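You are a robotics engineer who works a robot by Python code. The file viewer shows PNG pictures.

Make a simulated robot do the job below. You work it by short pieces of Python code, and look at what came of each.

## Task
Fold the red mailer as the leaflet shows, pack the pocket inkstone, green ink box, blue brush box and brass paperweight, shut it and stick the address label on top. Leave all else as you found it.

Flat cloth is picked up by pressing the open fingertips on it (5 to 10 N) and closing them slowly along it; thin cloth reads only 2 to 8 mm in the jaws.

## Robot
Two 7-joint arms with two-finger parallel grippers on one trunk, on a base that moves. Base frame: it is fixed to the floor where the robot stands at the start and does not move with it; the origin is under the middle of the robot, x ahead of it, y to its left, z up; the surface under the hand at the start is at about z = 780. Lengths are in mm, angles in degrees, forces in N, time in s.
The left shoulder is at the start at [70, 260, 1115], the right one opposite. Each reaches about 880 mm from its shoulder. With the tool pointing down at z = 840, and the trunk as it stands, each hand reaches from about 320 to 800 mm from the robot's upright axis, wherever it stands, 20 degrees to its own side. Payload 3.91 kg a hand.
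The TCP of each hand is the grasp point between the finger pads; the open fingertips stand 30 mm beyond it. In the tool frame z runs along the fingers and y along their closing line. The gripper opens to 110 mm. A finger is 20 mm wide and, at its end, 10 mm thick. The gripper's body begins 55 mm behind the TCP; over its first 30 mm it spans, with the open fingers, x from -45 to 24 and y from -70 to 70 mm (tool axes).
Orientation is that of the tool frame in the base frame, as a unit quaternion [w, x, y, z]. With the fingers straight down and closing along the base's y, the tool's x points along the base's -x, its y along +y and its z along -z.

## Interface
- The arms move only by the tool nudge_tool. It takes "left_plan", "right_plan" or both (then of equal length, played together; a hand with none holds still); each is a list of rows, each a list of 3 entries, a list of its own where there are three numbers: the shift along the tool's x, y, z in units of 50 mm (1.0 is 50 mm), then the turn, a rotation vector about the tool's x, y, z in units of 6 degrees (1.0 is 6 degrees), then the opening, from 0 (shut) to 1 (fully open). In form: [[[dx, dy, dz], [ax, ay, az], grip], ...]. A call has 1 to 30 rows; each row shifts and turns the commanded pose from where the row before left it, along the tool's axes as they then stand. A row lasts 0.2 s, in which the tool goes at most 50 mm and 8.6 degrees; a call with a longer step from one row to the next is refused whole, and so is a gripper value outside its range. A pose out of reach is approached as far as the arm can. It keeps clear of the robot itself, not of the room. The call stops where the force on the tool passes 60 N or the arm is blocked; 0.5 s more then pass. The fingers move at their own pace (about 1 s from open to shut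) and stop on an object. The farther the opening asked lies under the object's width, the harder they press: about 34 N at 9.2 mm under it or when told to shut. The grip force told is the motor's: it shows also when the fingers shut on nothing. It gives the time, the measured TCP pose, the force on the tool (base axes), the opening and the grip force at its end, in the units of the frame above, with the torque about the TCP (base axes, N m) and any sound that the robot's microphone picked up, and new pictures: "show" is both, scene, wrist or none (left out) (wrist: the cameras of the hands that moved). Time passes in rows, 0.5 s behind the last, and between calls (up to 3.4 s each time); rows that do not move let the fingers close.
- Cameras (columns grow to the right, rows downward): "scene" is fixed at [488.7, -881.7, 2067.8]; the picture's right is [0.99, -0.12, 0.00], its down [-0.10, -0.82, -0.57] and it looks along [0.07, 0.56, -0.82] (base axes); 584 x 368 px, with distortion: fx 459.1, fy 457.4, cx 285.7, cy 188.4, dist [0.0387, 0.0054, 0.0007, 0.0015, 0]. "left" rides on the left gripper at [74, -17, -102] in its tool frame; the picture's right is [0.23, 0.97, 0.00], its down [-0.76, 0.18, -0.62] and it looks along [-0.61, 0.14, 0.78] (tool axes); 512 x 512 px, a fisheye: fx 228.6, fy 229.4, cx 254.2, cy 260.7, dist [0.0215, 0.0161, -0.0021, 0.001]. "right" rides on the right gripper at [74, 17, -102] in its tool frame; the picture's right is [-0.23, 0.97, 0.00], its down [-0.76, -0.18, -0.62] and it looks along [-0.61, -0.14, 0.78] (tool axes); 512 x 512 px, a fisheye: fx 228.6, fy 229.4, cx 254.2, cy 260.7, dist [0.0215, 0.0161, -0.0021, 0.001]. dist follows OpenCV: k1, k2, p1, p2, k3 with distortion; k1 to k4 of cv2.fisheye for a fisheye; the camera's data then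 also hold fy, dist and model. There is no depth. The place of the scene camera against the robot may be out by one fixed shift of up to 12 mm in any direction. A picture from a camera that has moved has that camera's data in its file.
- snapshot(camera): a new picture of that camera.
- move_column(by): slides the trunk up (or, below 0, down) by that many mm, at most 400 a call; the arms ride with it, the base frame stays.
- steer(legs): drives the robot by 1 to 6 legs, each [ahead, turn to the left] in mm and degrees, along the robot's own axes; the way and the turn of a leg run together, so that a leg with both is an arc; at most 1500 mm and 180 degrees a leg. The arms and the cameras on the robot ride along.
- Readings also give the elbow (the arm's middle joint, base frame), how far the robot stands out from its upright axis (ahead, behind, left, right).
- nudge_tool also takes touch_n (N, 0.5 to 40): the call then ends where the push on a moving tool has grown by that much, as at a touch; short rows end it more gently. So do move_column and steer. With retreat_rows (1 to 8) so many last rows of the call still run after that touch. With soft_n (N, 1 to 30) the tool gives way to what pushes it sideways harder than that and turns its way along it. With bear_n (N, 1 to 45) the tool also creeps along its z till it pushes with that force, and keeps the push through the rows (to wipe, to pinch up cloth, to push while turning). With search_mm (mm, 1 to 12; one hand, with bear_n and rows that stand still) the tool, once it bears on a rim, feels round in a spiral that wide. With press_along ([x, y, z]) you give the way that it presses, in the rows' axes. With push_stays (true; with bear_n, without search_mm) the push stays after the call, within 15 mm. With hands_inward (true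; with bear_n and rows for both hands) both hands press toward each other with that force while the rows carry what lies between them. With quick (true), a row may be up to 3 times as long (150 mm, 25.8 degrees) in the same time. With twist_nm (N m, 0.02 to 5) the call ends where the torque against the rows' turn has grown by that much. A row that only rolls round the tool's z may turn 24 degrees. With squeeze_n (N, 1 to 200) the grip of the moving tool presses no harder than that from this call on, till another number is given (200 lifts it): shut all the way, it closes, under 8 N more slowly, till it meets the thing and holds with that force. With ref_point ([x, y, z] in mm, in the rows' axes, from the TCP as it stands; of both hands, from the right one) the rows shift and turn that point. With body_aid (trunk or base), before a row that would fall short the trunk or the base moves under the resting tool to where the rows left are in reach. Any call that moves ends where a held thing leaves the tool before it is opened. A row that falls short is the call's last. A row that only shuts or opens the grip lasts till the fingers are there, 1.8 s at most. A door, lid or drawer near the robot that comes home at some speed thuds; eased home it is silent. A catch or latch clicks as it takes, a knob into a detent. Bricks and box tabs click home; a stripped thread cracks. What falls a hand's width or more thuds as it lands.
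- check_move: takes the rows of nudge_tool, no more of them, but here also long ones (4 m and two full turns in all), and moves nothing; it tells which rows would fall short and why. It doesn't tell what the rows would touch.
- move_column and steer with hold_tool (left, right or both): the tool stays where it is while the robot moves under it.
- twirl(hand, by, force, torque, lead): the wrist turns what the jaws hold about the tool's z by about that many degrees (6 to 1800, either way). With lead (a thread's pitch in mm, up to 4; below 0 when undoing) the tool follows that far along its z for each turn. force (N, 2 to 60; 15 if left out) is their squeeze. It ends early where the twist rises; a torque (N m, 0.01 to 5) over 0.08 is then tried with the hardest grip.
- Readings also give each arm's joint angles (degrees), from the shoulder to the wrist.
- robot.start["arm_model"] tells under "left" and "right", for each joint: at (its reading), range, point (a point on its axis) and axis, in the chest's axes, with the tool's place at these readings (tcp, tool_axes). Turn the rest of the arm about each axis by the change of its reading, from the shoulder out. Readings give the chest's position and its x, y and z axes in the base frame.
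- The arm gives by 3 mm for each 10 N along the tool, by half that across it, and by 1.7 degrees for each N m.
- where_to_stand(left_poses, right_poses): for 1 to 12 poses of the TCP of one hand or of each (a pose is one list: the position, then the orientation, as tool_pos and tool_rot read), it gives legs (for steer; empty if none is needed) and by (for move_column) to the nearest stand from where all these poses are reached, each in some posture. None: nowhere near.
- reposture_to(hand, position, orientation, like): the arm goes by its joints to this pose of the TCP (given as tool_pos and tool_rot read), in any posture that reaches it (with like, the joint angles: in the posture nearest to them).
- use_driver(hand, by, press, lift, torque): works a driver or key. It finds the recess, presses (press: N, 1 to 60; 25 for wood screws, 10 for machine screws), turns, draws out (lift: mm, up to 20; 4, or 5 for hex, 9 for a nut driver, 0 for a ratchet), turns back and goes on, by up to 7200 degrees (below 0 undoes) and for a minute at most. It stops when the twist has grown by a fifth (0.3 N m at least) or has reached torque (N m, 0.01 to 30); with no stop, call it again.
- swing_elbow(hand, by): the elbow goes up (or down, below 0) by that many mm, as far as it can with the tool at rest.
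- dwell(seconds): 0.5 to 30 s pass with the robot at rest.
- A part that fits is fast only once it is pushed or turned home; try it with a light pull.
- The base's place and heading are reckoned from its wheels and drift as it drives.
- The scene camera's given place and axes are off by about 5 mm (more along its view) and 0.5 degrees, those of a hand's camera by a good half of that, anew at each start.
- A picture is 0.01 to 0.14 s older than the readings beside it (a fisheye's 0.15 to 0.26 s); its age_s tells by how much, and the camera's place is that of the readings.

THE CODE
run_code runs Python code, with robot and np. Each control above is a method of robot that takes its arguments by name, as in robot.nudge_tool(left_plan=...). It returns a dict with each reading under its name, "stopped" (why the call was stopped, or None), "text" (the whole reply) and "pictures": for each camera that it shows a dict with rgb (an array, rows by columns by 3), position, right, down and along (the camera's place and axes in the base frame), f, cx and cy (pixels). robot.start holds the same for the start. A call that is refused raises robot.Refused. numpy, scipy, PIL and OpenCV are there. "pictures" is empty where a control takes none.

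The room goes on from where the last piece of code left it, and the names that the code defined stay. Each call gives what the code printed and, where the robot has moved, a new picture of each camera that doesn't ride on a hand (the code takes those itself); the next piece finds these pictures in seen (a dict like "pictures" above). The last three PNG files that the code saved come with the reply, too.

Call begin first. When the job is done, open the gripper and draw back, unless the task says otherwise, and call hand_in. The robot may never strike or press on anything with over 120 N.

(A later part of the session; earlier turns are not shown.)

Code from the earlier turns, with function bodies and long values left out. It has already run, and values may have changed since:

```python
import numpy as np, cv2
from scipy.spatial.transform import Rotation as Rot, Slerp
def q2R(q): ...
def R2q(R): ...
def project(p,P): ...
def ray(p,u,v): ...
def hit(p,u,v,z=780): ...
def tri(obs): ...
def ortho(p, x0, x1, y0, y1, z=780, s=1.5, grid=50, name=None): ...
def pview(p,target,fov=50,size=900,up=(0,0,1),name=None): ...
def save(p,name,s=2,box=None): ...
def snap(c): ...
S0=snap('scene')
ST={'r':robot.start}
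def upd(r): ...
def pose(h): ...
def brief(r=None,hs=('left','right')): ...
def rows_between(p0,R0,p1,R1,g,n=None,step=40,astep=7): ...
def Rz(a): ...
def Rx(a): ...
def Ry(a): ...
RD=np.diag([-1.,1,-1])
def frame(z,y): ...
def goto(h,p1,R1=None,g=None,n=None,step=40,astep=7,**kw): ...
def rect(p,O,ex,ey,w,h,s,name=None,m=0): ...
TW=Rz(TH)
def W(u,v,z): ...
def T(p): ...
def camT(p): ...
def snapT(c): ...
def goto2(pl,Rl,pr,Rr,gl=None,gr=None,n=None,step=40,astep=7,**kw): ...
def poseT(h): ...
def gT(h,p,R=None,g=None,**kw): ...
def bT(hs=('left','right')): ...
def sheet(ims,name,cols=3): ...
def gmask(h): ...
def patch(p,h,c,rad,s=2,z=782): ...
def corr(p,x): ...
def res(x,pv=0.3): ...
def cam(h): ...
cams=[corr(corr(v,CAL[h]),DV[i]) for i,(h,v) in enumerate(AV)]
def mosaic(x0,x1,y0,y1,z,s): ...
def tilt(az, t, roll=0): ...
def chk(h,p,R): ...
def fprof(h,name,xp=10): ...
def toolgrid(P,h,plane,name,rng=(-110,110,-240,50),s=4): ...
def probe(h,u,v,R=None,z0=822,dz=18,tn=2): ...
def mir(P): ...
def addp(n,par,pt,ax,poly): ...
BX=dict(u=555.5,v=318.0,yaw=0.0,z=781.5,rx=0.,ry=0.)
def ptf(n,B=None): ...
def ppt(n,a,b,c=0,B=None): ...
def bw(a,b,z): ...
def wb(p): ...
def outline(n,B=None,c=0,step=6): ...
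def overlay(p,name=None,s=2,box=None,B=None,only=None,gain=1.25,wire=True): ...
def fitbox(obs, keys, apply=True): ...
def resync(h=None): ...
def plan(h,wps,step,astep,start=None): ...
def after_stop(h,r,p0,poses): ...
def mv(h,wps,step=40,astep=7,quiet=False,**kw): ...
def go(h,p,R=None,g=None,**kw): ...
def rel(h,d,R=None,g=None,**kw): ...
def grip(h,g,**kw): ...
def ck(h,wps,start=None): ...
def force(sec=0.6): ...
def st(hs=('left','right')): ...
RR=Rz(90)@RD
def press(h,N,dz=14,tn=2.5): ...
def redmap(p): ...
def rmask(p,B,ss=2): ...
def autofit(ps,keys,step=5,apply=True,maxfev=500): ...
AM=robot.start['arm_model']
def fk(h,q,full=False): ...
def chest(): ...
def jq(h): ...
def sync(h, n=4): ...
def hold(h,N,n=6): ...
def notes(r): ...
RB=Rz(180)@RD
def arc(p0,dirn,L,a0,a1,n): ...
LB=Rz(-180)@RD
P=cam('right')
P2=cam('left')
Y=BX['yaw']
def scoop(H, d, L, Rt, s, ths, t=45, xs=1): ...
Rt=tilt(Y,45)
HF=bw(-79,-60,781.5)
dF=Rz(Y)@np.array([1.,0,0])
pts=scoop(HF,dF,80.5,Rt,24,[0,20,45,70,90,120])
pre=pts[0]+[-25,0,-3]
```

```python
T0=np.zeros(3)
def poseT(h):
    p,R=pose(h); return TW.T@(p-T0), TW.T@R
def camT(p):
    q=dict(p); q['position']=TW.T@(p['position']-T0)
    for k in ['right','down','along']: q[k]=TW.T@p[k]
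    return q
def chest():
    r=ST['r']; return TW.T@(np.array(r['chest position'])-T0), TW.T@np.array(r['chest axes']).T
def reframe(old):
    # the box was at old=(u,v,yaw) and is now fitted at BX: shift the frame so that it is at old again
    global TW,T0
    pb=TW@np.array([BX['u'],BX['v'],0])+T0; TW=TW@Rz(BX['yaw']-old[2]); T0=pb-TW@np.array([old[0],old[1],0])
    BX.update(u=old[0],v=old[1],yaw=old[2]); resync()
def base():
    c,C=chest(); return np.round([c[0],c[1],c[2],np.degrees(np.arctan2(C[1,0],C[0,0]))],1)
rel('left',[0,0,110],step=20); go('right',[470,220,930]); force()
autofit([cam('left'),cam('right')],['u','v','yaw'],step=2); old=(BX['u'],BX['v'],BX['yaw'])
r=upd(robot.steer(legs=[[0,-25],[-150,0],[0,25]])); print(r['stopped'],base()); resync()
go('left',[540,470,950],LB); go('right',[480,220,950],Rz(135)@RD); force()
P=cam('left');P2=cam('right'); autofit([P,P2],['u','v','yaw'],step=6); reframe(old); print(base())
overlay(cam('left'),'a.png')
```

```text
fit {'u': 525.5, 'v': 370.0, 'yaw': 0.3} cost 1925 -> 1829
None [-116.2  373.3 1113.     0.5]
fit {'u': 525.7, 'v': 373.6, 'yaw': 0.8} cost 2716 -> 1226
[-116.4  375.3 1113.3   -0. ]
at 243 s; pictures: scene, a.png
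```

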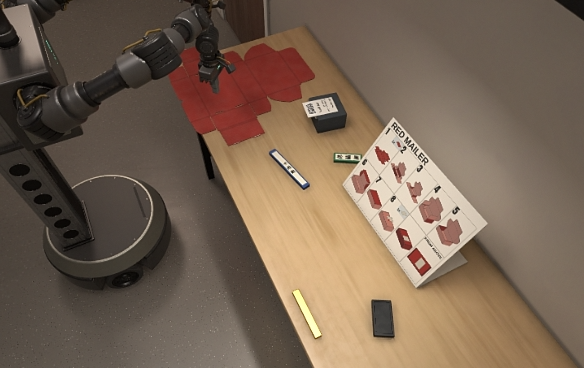

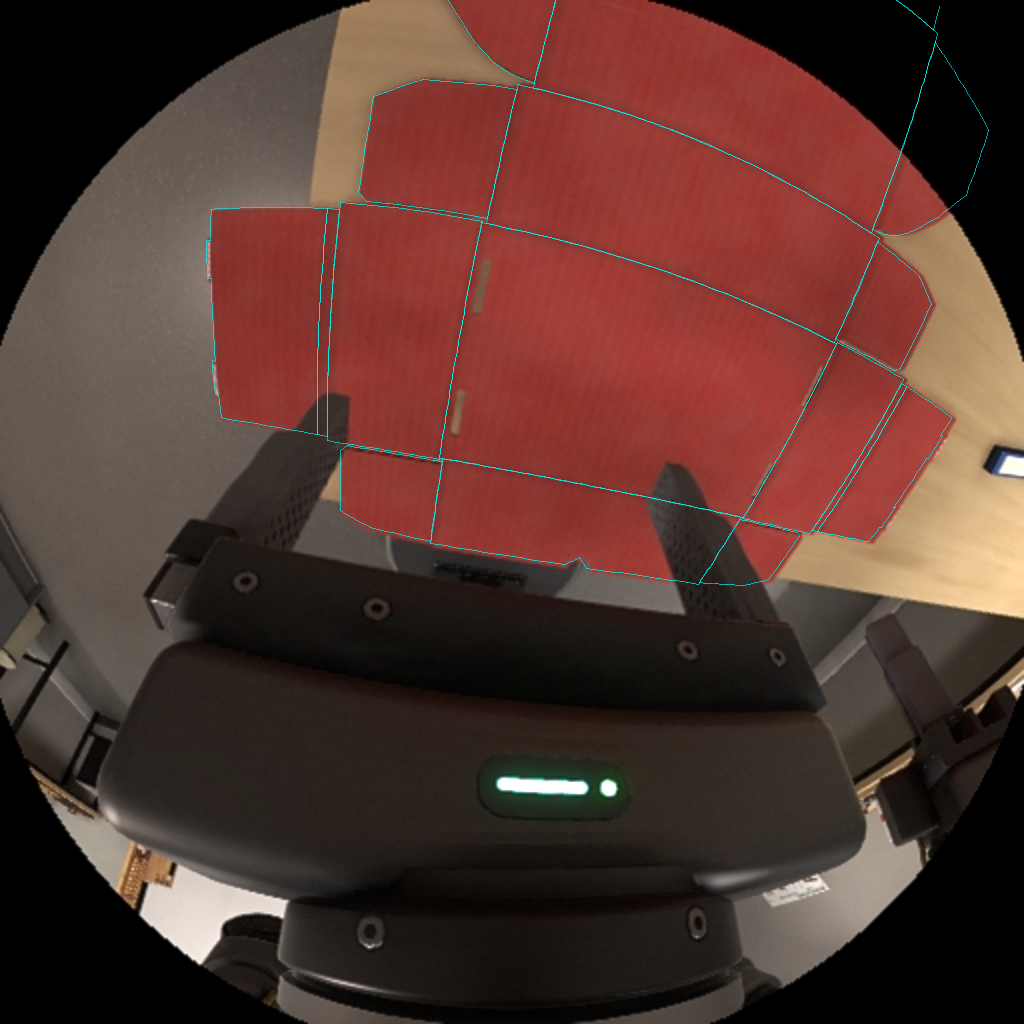

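```python
Y=BX['yaw']
Rt=tilt(Y,45); HF=bw(-79,-45,781.5); dF=Rz(Y)@np.array([1.,0,0])
pts=scoop(HF,dF,80.5,Rt,23,[0,20,45,70,90,120]); pre=pts[0]+[-25,0,-3]
print(ck('right',[(pre+[0,-60,100],Rt),(pre,)]+[(p,) for p in pts]))
mv('right',[(pre+[0,-60,100],Rt),(pre+[0,0,20],),(pre,)])
mv('left',[(bw(35,50,850),Rz(Y)@LB),(bw(35,50,818),)]); press('left',4); hold('left',16)
go('right',pts[0]+[0,0,-2],step=6); force(); st()
for th in [3,8,15,25,35,45]:
    go('right',scoop(HF,dF,80.5,Rt,23,[th])[0],step=4); F=force(); print(th,np.round(F['right'],1))
BX['F']=45; P=cam('right'); P2=cam('left'); autofit([P,P2],['F']); overlay(P,'a.png'); overlay(P2,'b.png'); st()
```

```text
every row is in reach
  left [559.1 419.7 812.1] err [-1.1 -0.5  0.4] [-0.  -0.2 -0.2] F [ 0.6 -0.1  3.2] gap 109.8 gf 0.1 J [  94  -18 -146   29  -57   50  -29]
  left [558.9 419.7 812. ] err [0. 0. 0.] [0. 0. 0.] F [ 1.9 -1.6 15.4] gap 109.8 gf 0.1 J [  94  -18 -146   29  -56   50  -29]
  right [353.9 324.9 774.4] err [-0.3  0.8 -1.5] [-0.1  0.   0.1] F [ 0.1 -0.3 -0.1] gap 0.0 gf 26.9 J [  99  -19 -137  119  -78  -45   57]
3 [-1.3 -0.  -1. ]
8 [-3.3  0.4 -2. ]
15 [-2.3  0.6 -2.8]
25 [-4.2 -1.  -2.8]
35 [-3.5 -0.8 -2.2]
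45 [-2.  -1.  -2.9]
fit {'F': 45.6} cost 1747 -> 1639
  left [559.2 419.7 812. ] err [ 0.3 -0.   0. ] [-0.1  0.1  0.2] F [ 2.9  0.1 16. ] gap 109.8 gf 0.1 J [  93  -18 -147   28  -56   50  -28]
  right [376.3 324.6 834.8] err [-0.4  0.4 -0.4] [-0.1  0.1 -0.1] F [-2.  -1.  -2.9] gap 0.0 gf 26.5 J [ 108  -13 -131  122  -75  -40   49]
at 267 s; pictures: scene, a.png, b.png
```

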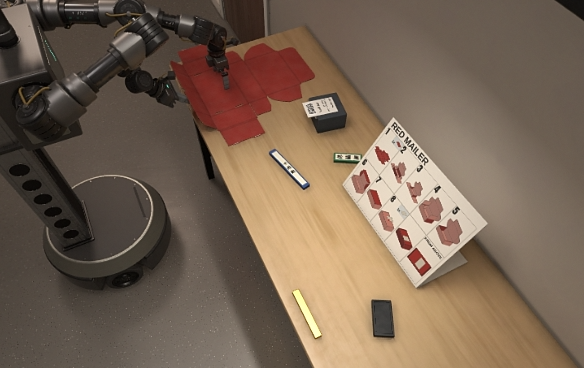

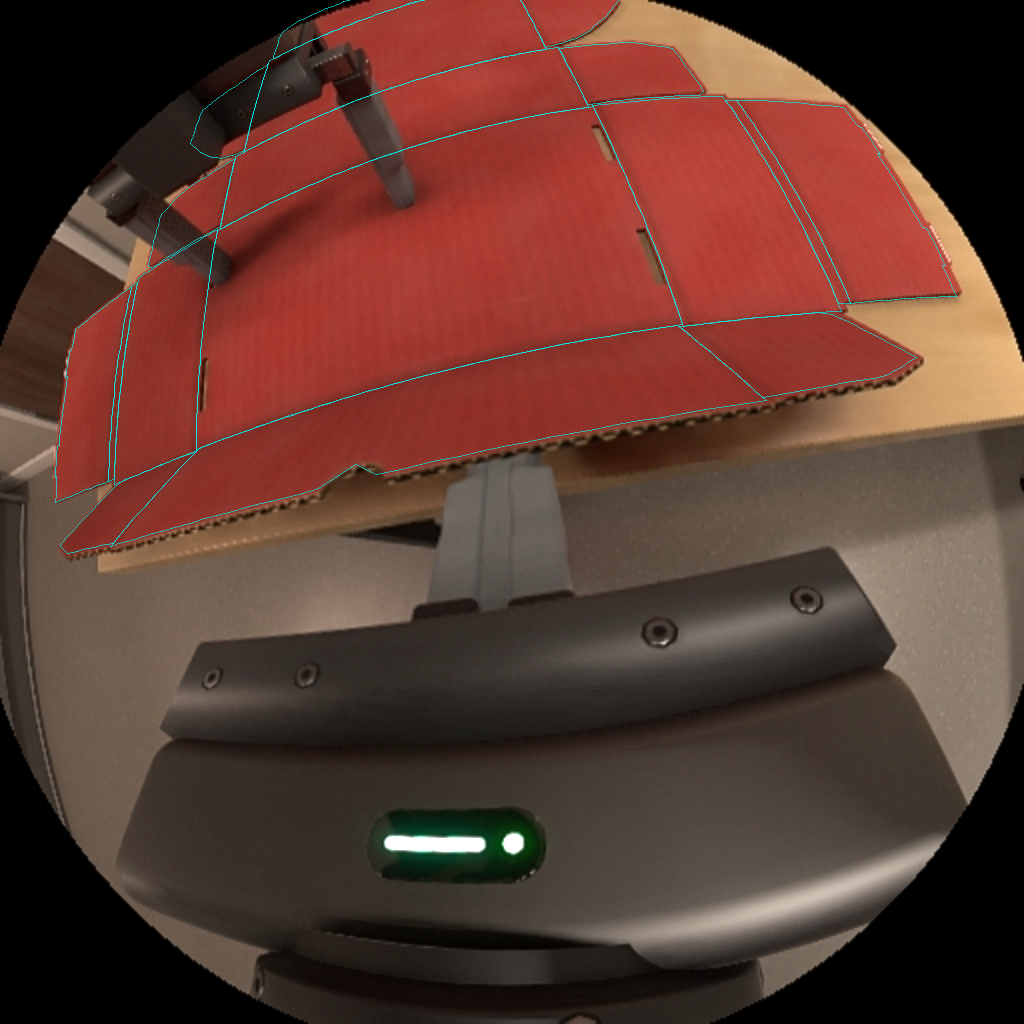

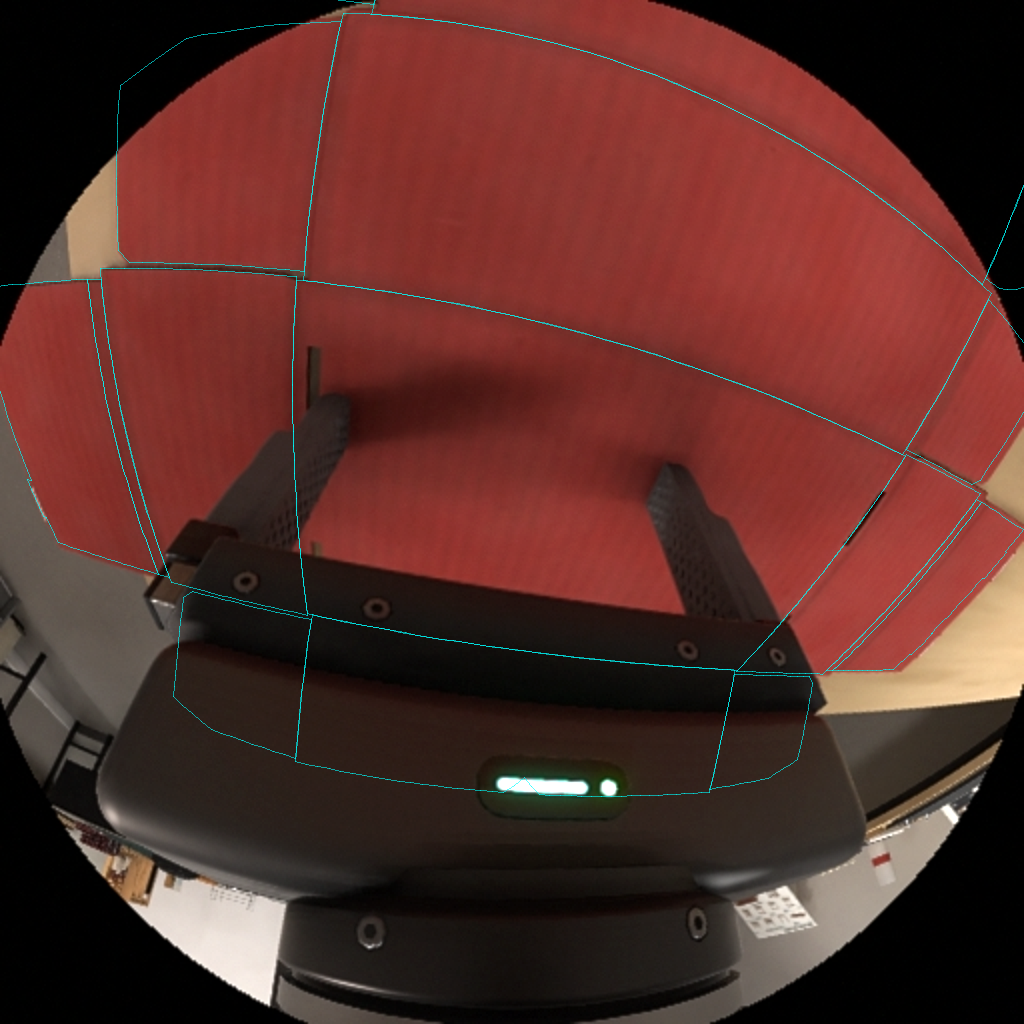

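```python
for th in [60,75,90]:
    mv('right',[(p,) for p in scoop(HF,dF,80.5,Rt,23,[th-10,th-5,th])],step=4); F=force(); print(th,np.round(F['right'],1))
BX['F']=90; P=cam('right'); autofit([P],['F']); overlay(P,'a.png')
mv('right',[(p,) for p in scoop(HF,dF,80.5,Rt,23,[80,70,60,50,40,30])],step=5); force(1.5)
BX['F']=65; P=cam('right'); autofit([P],['F'],step=10); overlay(P,'b.png'); st()
```

```text
60 [-3.7  0.3 -2.8]
75 [-4.3 -0.  -1.5]
90 [-3.8  0.  -0.1]
fit {'F': 85.6} cost 1933 -> 1904
fit {'F': 49.1} cost 7431 -> 3178
  left [559.4 419.5 812. ] err [ 0.6 -0.2  0. ] [-0.2  0.3  0.3] F [ 3.6 -0.7 15.6] gap 109.8 gf 0.1 J [  93  -18 -147   28  -56   50  -28]
  right [365.1 323.4 819.5] err [ 0.9 -0.8  1.2] [-0.1  0.   0.1] F [-0.1 -0.2  0.1] gap 0.0 gf 26.1 J [ 106  -16 -132  122  -77  -41   53]
at 278 s; pictures: scene, a.png, b.png
```

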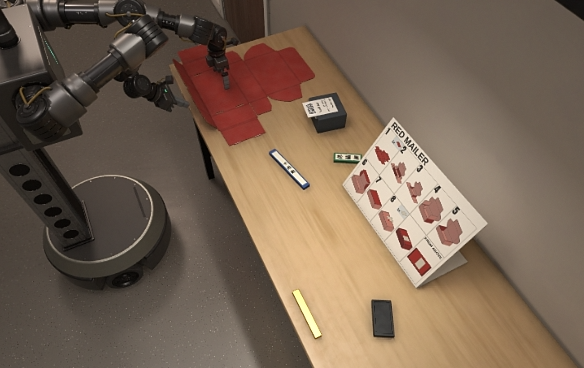

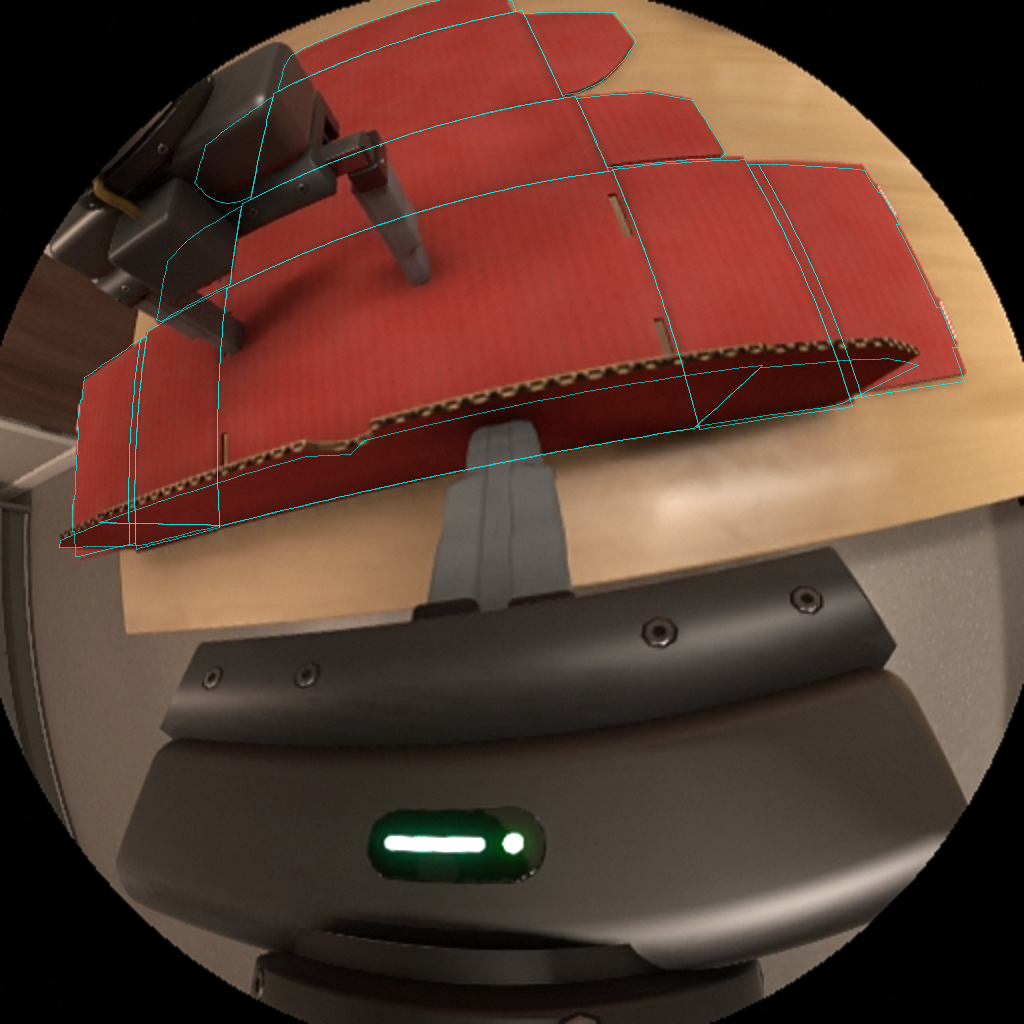

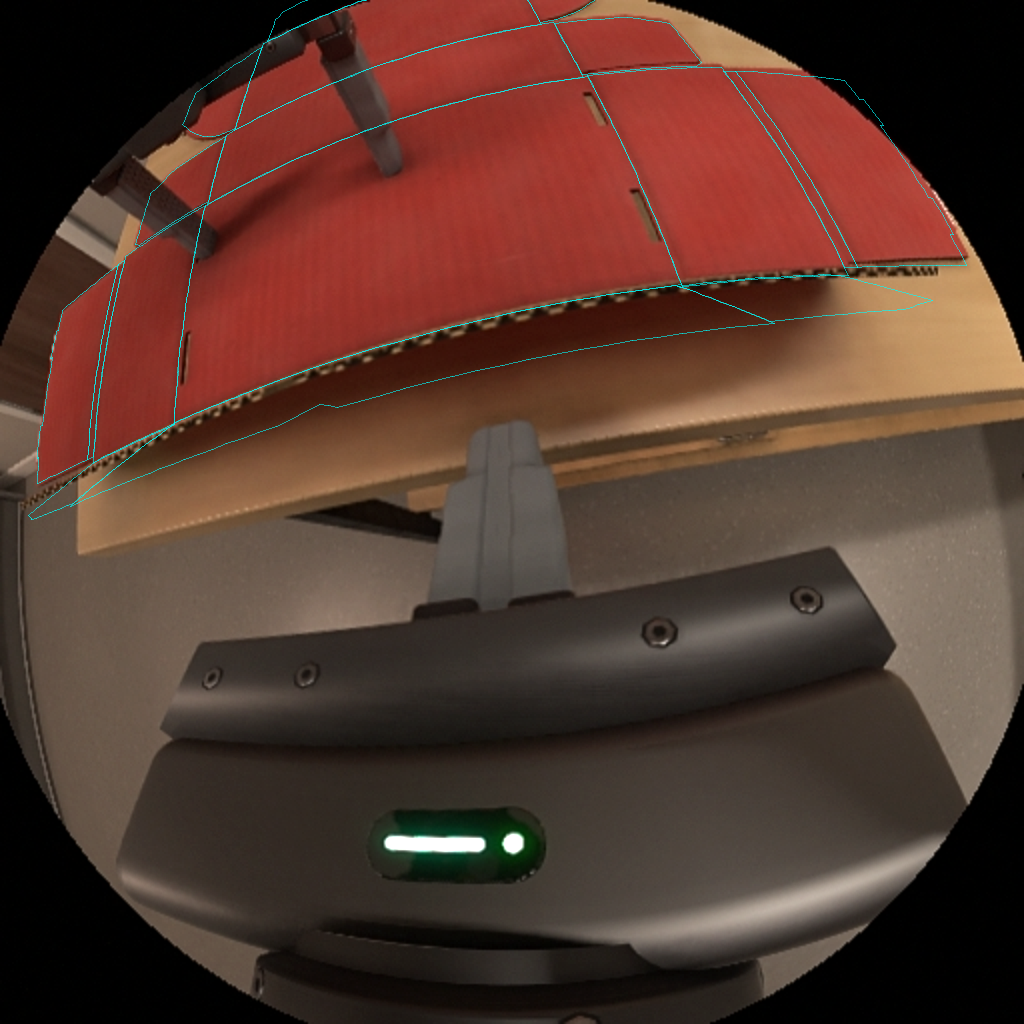

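```python
def edge_angle(p,uv,n,key=None,e=None,apply=True,s=2,rng=60):
    key=key or n
    def dist(th):
        B=dict(BX); B[key]=th
        if e is None: O=outline(n,B,0,1.5)
        else: R,t=ptf(n,B); O=np.linspace([*e[0],0],[*e[1],0],300)@R.T+t
        return np.linalg.norm(project(p,O)-(np.array(uv)/s-0.5),axis=1).min()
    ths=BX[key]+np.arange(-rng,rng,0.25); d=np.array([dist(t) for t in ths]); th=float(ths[d.argmin()])
    print(key,th,'d',round(d.min(),2))
    if apply: BX[key]=th
    return th
EF=[(-159.5,-122),(-159.5,122)]
edge_angle(P,(520,311),'F',e=EF)
mv('right',[(p,) for p in scoop(HF,dF,80.5,Rt,23,np.arange(40,116,5))],step=5); F=force(1); print(F)
BX['F']=115; overlay(cam('right'),'a.png')
mv('right',[(p,) for p in scoop(HF,dF,80.5,Rt,23,np.arange(110,64,-5))],step=5); force(2)
BX['F']=86; P=cam('right'); overlay(P,'b.png'); st()
```

```text
F 57.3125 d 0.8
{'left': array([ 4.15934962, -0.90725452, 15.07      ]), 'right': array([-3.62918101, -0.85734777,  0.71      ])}
  left [559.3 419.6 812. ] err [ 0.5 -0.2  0. ] [-0.2  0.1  0.5] F [ 3.2 -0.7 15.8] gap 109.8 gf 0.1 J [  94  -18 -147   28  -56   50  -28]
  right [393.5 322.9 847.6] err [ 0.7 -1.4  0.5] [-0.2 -0.   0. ] F [0.1 0.  0.1] gap 0.0 gf 26.4 J [ 109  -10 -129  120  -73  -38   42]
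at 293 s; pictures: scene, a.png, b.png
```

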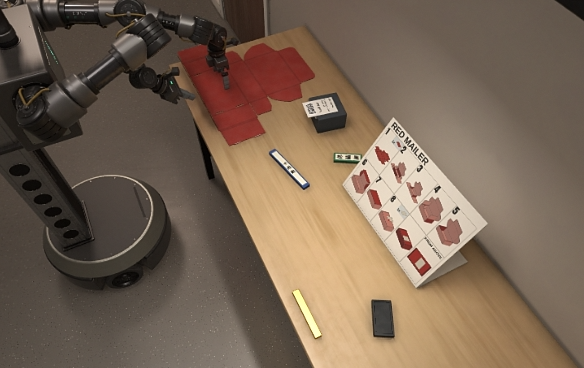

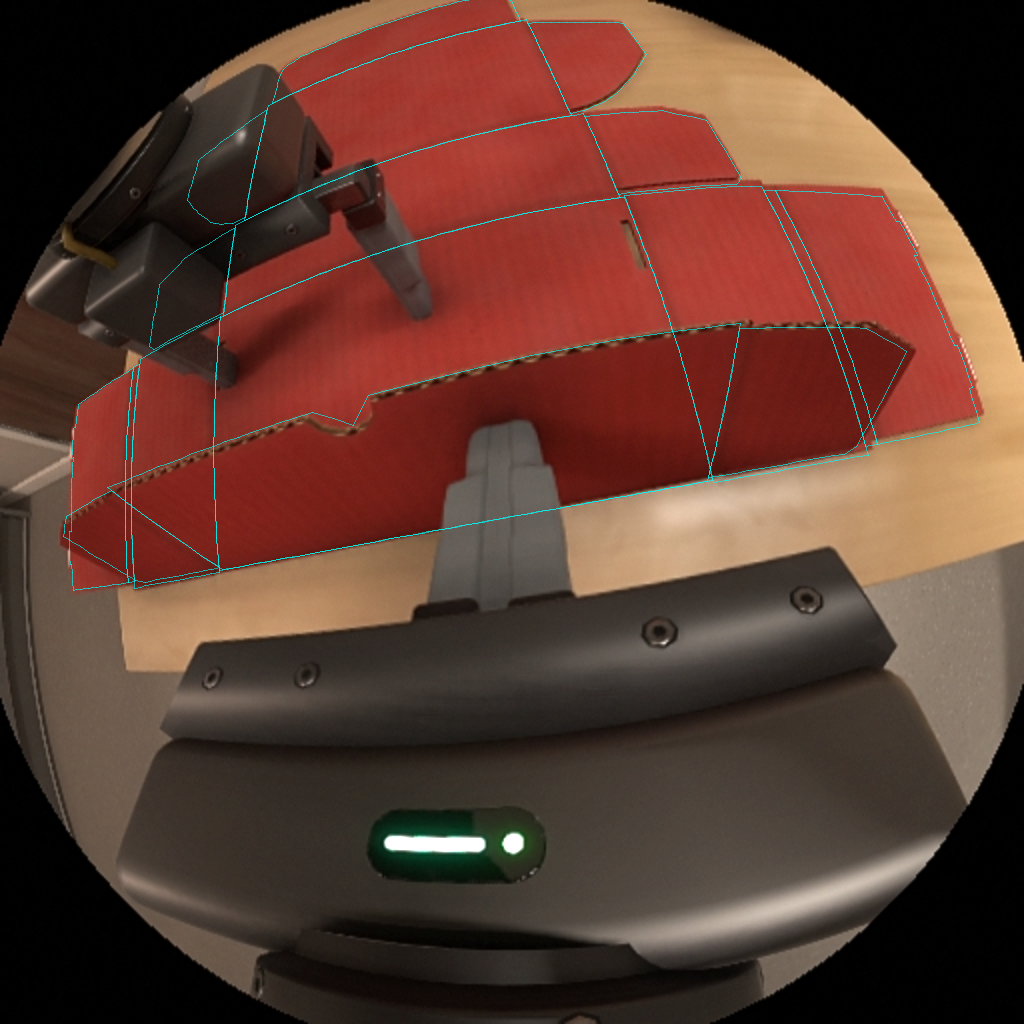

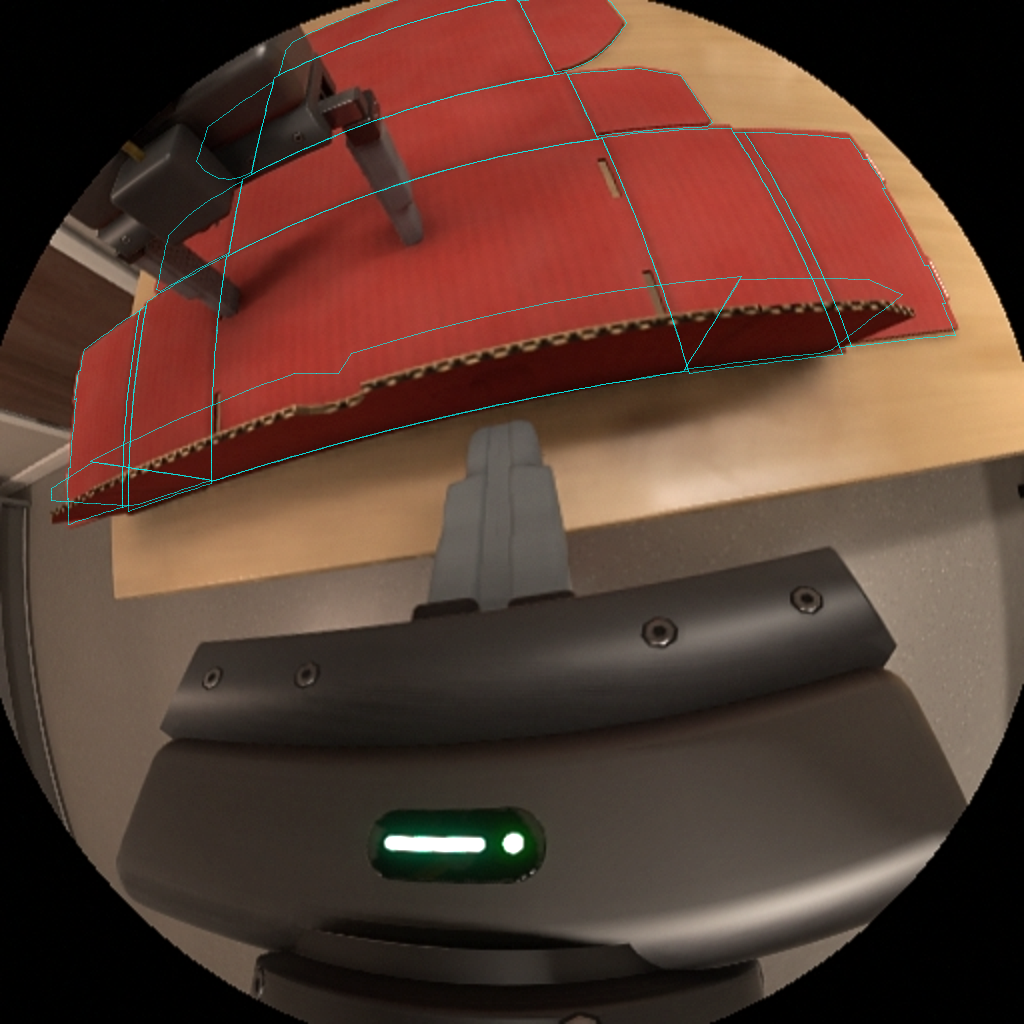

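```python
edge_angle(P,(520,348),'F',e=EF)
force(15); P1=cam('right')
a=P['rgb'][150:200,230:290,1].astype(np.float32); b=P1['rgb'][150:200,230:290,1].astype(np.float32)
print('rows',a.mean(1).argmax(),b.mean(1).argmax(),np.round(cv2.phaseCorrelate(a,b)[0],2))
mv('right',[(p,) for p in scoop(HF,dF,80.5,Rt,23,list(np.arange(70,126,5))+[128])],step=5); F=force(1); print(F)
BX['F']=128; overlay(cam('right'),'a.png')
mv('right',[(p,) for p in scoop(HF,dF,80.5,Rt,23,np.arange(125,69,-5))],step=5); force(2)
BX['F']=88; P=cam('right'); overlay(P,'b.png'); st()
```

```text
F 78.0 d 0.53
rows 16 16 [0.08 0.09]
{'left': array([ 4.56532128, -1.2354115 , 15.13      ]), 'right': array([-2.63333006,  1.72978981,  3.82      ])}
  left [559.2 419.5 812. ] err [ 0.3 -0.2  0. ] [-0.1  0.2  0.5] F [ 2.9 -0.7 15.9] gap 109.8 gf 0.1 J [  93  -18 -147   28  -56   50  -28]
  right [396.7 322.  851.6] err [-0.7 -2.3  2.4] [-0.2 -0.  -0.1] F [ 0.1 -0.2  0.1] gap 0.0 gf 26.4 J [ 110   -9 -129  119  -72  -38   41]
at 321 s; pictures: scene, a.png, b.png
```

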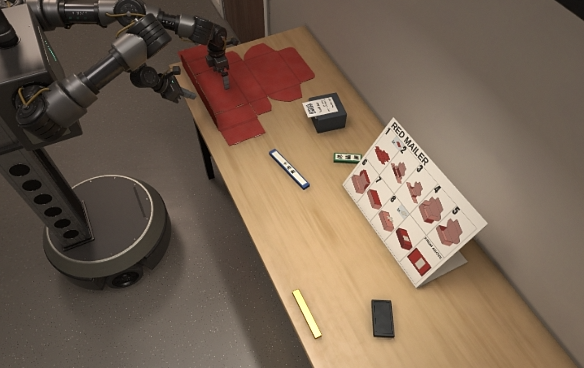

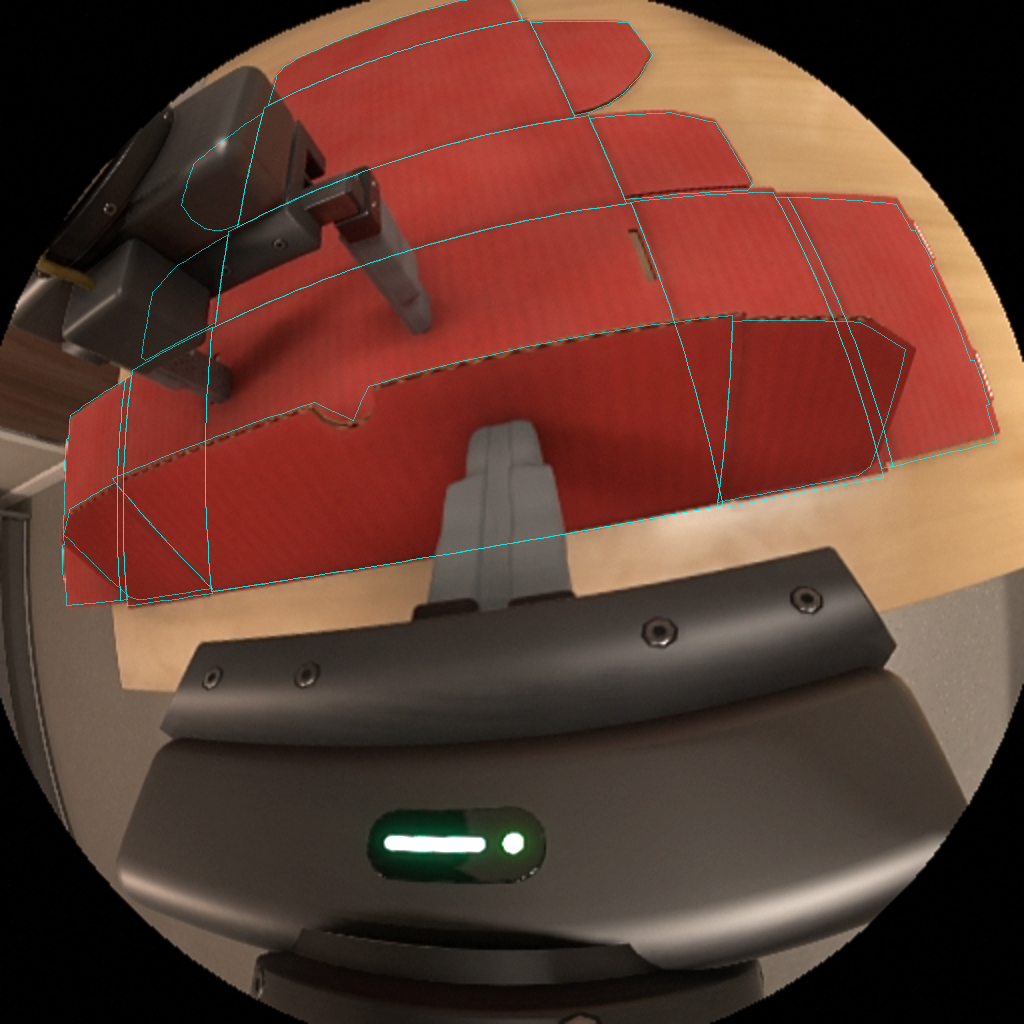

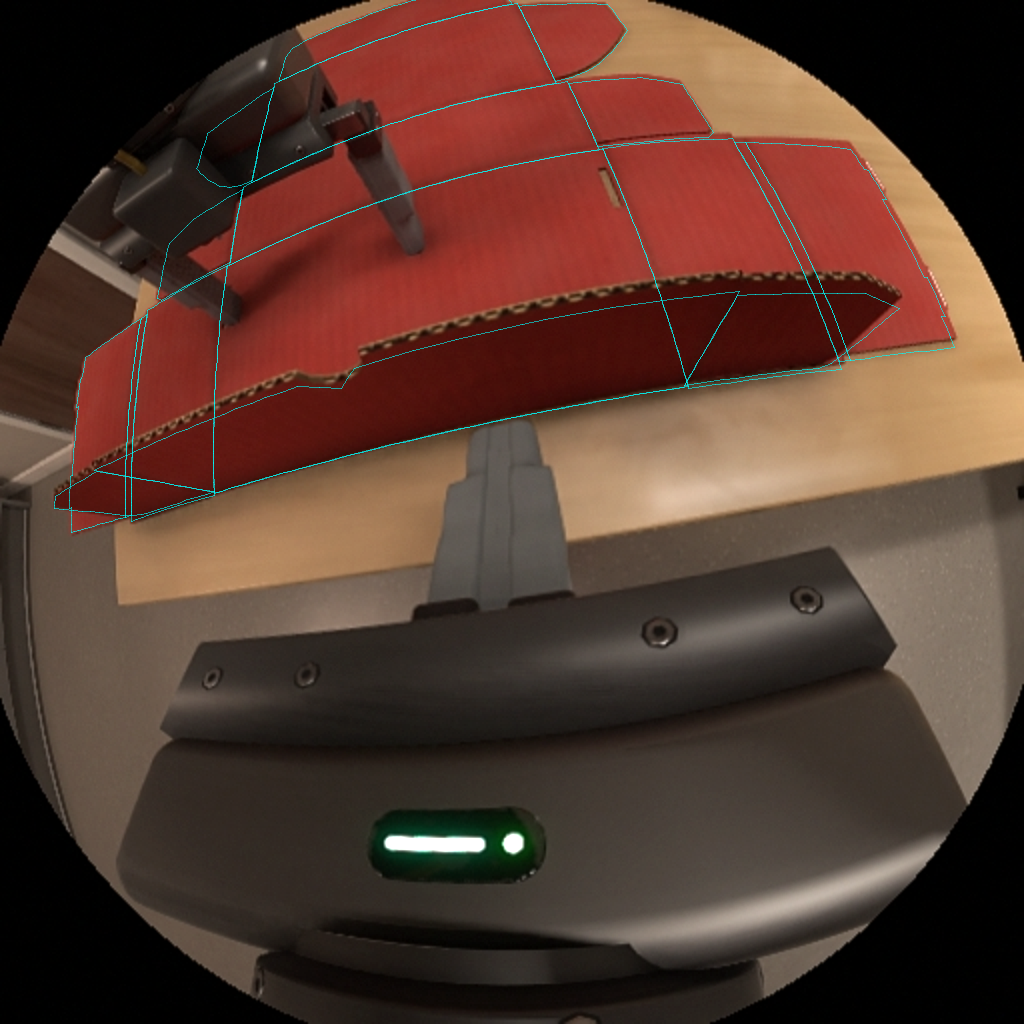

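```python
rel('right',[-30,0,60]); go('right',[450,200,950],Rz(135)@RD); force()
P2=cam('right'); autofit([P2,cam('left')],['u','v','yaw','F'],step=2); overlay(P2,'a.png')
lib5=r'''
def _rod(a,t):
    K=np.array([[0,-a[2],a[1]],[a[2],0,-a[0]],[-a[1],a[0],0]]); return np.eye(3)+np.sin(t)*K+(1-np.cos(t))*K@K
_AM={h:(np.array(AM[h]['point']),np.array(AM[h]['axis'])/np.linalg.norm(AM[h]['axis'],axis=1)[:,None],np.array(AM[h]['at']),np.array(AM[h]['range']),np.array(AM[h]['tcp']),Rot.from_matrix(np.array(AM[h]['tool_axes']).T).as_matrix()) for h in AM}
def fk(h,q,full=False):
    Pn,Ax,at,rg,tcp,TA=_AM[h]; R=np.eye(3); t=np.zeros(3); pts=[];axs=[]
    for i in range(7):
        pts.append(R@Pn[i]+t); axs.append(R@Ax[i]); r=_rod(Ax[i],np.radians(q[i]-at[i])); t=t+R@(Pn[i]-r@Pn[i]); R=R@r
    return (R@tcp+t,R@TA,np.array(pts),np.array(axs)) if full else (R@tcp+t,R@TA)
def ik(h,p,R,q0,bs=None,it=80):
    bs=base() if bs is None else bs
    C=Rz(bs[3]); p=C.T@(np.array(p,float)-bs[:3]); R=C.T@R; q=np.array(q0,float); rg=_AM[h][3]
    for k in range(it):
        P,Rr,pts,axs=fk(h,q,True); e=np.r_[(p-P)/300,Rot.from_matrix(R@Rr.T).as_rotvec()]
        J=np.r_[np.cross(axs,P-pts).T/300,axs.T]; Ji=J.T@np.linalg.inv(J@J.T+1e-3*np.eye(6))
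        g=np.exp(-(q-rg[:,0])/12)-np.exp(-(rg[:,1]-q)/12)
        dq=Ji@e+((np.eye(7)-np.linalg.pinv(J)@J)@g*0.3 if k<it-12 else 0)
        dq*=min(1,0.3/(np.abs(dq).max()+1e-9)); q=np.clip(q+np.degrees(dq),rg[:,0],rg[:,1])
    P,Rr,pts,_=fk(h,q,True); err=np.linalg.norm(p-P)+5*np.degrees(Rot.from_matrix(R@Rr.T).magnitude())
    return q,err,np.minimum(q-rg[:,0],rg[:,1]-q).min(),bs[:3]+C@pts[3]
def ikpath(h,poses,bs=None,q0=None,n=4):
    q=jq(h) if q0 is None else q0
    for p,R in poses:
        q,err,m,el=ik(h,p,R,q,bs); print('  ',np.round(p).astype(int),'err %.0f margin %.0f'%(err,m),np.round(q).astype(int),'elbow',np.round(el).astype(int))
    return q
'''
open('lib5.py','w').write(lib5); exec(lib5)
print('leg',Rz(18.3).T@hit(S0,211,178,0))
Hb=np.array([526+79,470+150,781.5])
for bs in [np.array([100,375,1000,-15.]),np.array([60,500,1000,-25.])]:
  for t,roll in [(75,0),(75,180),(75,90),(75,-90)]:
    print(bs,t,roll)
    ikpath('left',[(Hb+np.array([np.cos(np.radians(a)),0,np.sin(np.radians(a))])*150+[0,0,-12],tilt(-90,t,roll)) for a in [0,60,128]],bs)
```

```text
fit {'u': 526.5, 'v': 369.0, 'yaw': 0.8, 'F': 90.9} cost 2370 -> 938
leg [451.76907642 545.39962046   0.        ]
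[ 100.  375. 1000.  -15.] 75 0
   [755 620 770] err 0 margin 45 [  77   67 -102   75   -7   62 -118] elbow [488 887 954]
   [680 620 899] err 0 margin 44 [  89   82  -92  100  -24   53 -113] elbow [412 944 997]
   [513 620 888] err 0 margin 13 [  78  104  -89  131  -16   44 -112] elbow [ 275  986 1012]
[ 100.  375. 1000.  -15.] 75 180
   [755 620 770] err 0 margin 45 [ 64  65 -74  72 -39  60  42] elbow [487 881 924]
   [680 620 899] err 0 margin 44 [ 63  80 -60 100 -34  52  63] elbow [414 942 973]
   [513 620 888] err 0 margin 13 [ 47 105 -68 131  -4  44  68] elbow [ 287  980 1058]
[ 100.  375. 1000.  -15.] 75 90
   [755 620 770] err 0 margin 2 [  92   58 -145   69   52   58 -170] elbow [523 855 981]
   [680 620 899] err 116 margin 0 [ 134   77 -147  101    2   55 -172] elbow [ 418  936 1054]
   [513 620 888] err 152 margin 0 [ 102  105 -106  131  -25   44 -172] elbow [271 986 978]
[ 100.  375. 1000.  -15.] 75 -90
   [755 620 770] err 0 margin 53 [ 71  66 -88  74 -22  62 -37] elbow [486 887 941]
   [680 620 899] err 0 margin 44 [ 78  82 -79 100 -28  53 -24] elbow [413 943 988]
   [513 620 888] err 0 margin 13 [ 67 104 -81 131 -12  44 -22] elbow [ 278  984 1029]
[  60.  500. 1000.  -25.] 75 0
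   [755 620 770] err 0 margin 48 [  74   70  -99   82   -2   49 -112] elbow [517 954 951]
   [680 620 899] err 0 margin 37 [  84   83  -88  107  -17   39 -105] elbow [ 457 1013  993]
   [513 620 888] err 0 margin 4 [  74  100  -87  140   -9   23 -106] elbow [ 361 1064 1012]
[  60.  500. 1000.  -25.] 75 180
   [755 620 770] err 0 margin 49 [ 49  66 -55  80 -35  46  50] elbow [506 951 900]
   [680 620 899] err 0 margin 37 [ 46  81 -43 107 -29  38  71] elbow [ 457 1010  960]
   [513 620 888] err 0 margin 4 [ 31 103 -55 140   3  23  72] elbow [ 376 1053 1063]
[  60.  500. 1000.  -25.] 75 90
   [755 620 770] err 40 margin 0 [  98   61 -147   79   43   45 -172] elbow [ 552  913 1002]
   [680 620 899] err 94 margin 0 [ 127   81 -140  108   -4   39 -172] elbow [ 461 1009 1029]
   [513 620 888] err 111 margin 0 [ 124  104 -126  140  -24   23 -172] elbow [ 351 1063  948]
[  60.  500. 1000.  -25.] 75 -90
   [755 620 770] err 0 margin 62 [ 66  70 -85  82 -11  49 -27] elbow [512 956 936]
   [680 620 899] err 0 margin 37 [ 74  83 -77 107 -20  39 -16] elbow [ 457 1013  986]
   [513 620 888] err 0 margin 4 [ 64 100 -80 140  -7  23 -16] elbow [ 363 1062 1022]
at 326 s; pictures: scene, a.png
```

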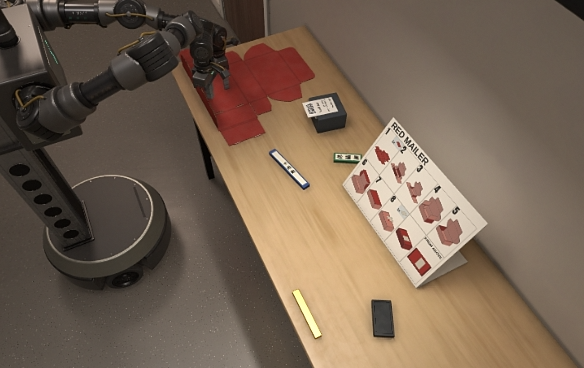

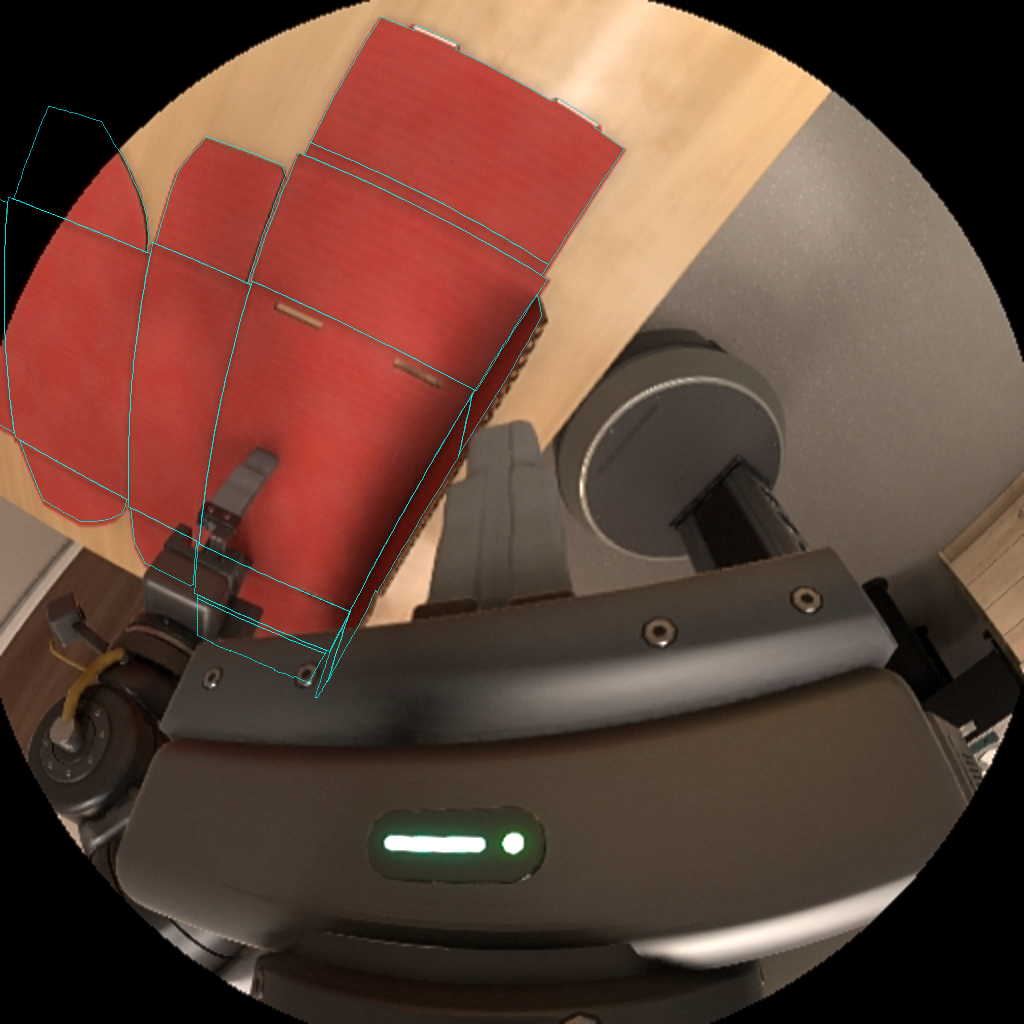

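```python
go('right',[480,170,1000],RR)
r=rel('left',[0,60,0],step=2.5,bear_n=20,push_stays=True); resync('left'); st(); force()
P=cam('right'); BX['v']+=42; autofit([P,cam('left')],['u','v','yaw'],step=8); overlay(P,'a.png')
ortho(cams[3],-200,1400,300,1900,z=0,s=0.5,grid=200,name='b.png')
sheet([ortho(c,-400,1400,300,2100,z=0,s=0.3,grid=200) for c in [cams[0],cams[1],cams[5],cams[9],cams[11],cams[13]]],'b.png')
for bs in [np.array([20,375,1113,0.]),np.array([20,375,1113,-12.]),np.array([50,375,1113,-12.])]:
    print(bs)
    ikpath('left',[(Hb+np.array([np.cos(np.radians(a)),0,np.sin(np.radians(a))])*160+[0,0,-12],tilt(-90,75,0)) for a in [0,60,128]],bs)
    ikpath('right',[([526,420,813],RR),([526,220,813],RR)],bs)
```

```text
left [557.2 474.6 812.7] err [0. 0. 0.] [0. 0. 0.] F [-0.3 -9.  21.3] gap 109.4 gf 0.1 J [  96   -8 -137   41  -59   39  -32]
  right [ 482.  169. 1002.] err [ 2. -1.  2.] [-0.1 -0.1  0.2] F [ 0.2 -0.2 -0.9] gap 0.0 gf 26.1 J [ 122   16 -124   79  -72   34   59]
fit {'u': 524.8, 'v': 391.7, 'yaw': -0.2} cost 6254 -> 1042
[  20.  375. 1113.    0.]
   [765 620 770] err 71 margin 17 [  68   21 -103   19    0   85 -116] elbow [424 745 971]
   [685 620 908] err 0 margin 42 [  83   39 -105   56   -9   70 -114] elbow [ 398  852 1066]
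   [506 620 896] err 0 margin 41 [  76   65  -97  103  -16   46 -123] elbow [ 271  965 1063]
   [526 420 813] err 0 margin 12 [ 102  -11 -118   80  -62   16   92] elbow [ 452  212 1174]
   [526 220 813] err 0 margin 24 [ 104   18 -122  104  -60    7   84] elbow [ 451   25 1190]
[  20.  375. 1113.  -12.]
   [765 620 770] err 25 margin 5 [  63   29  -98    7    0   94 -118] elbow [474 706 952]
   [685 620 908] err 0 margin 40 [  74   60  -85   69  -33   63 -132] elbow [ 411  878 1058]
   [506 620 896] err 0 margin 33 [  51   84  -74  111  -15   45 -125] elbow [ 279  967 1075]
   [526 420 813] err 55 margin 0 [  98  -23 -116   60  -67   21   77] elbow [ 399  206 1149]
   [526 220 813] err 0 margin 24 [ 103    2 -120   89  -60   14   75] elbow [ 402   44 1183]
[  50.  375. 1113.  -12.]
   [765 620 770] err 0 margin 19 [  63   36  -98   21    1   87 -118] elbow [494 747 961]
   [685 620 908] err 0 margin 48 [  80   66  -99   80  -13   60 -119] elbow [ 417  903 1075]
   [506 620 896] err 0 margin 28 [  65   87  -93  116  -10   43 -125] elbow [ 293  974 1091]
   [526 420 813] err 20 margin 0 [  99  -23 -113   70  -67   17   84] elbow [ 428  207 1156]
   [526 220 813] err 0 margin 24 [ 104    3 -120   97  -60   10   81] elbow [ 429   33 1189]
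at 334 s; pictures: scene, a.png, b.png
```

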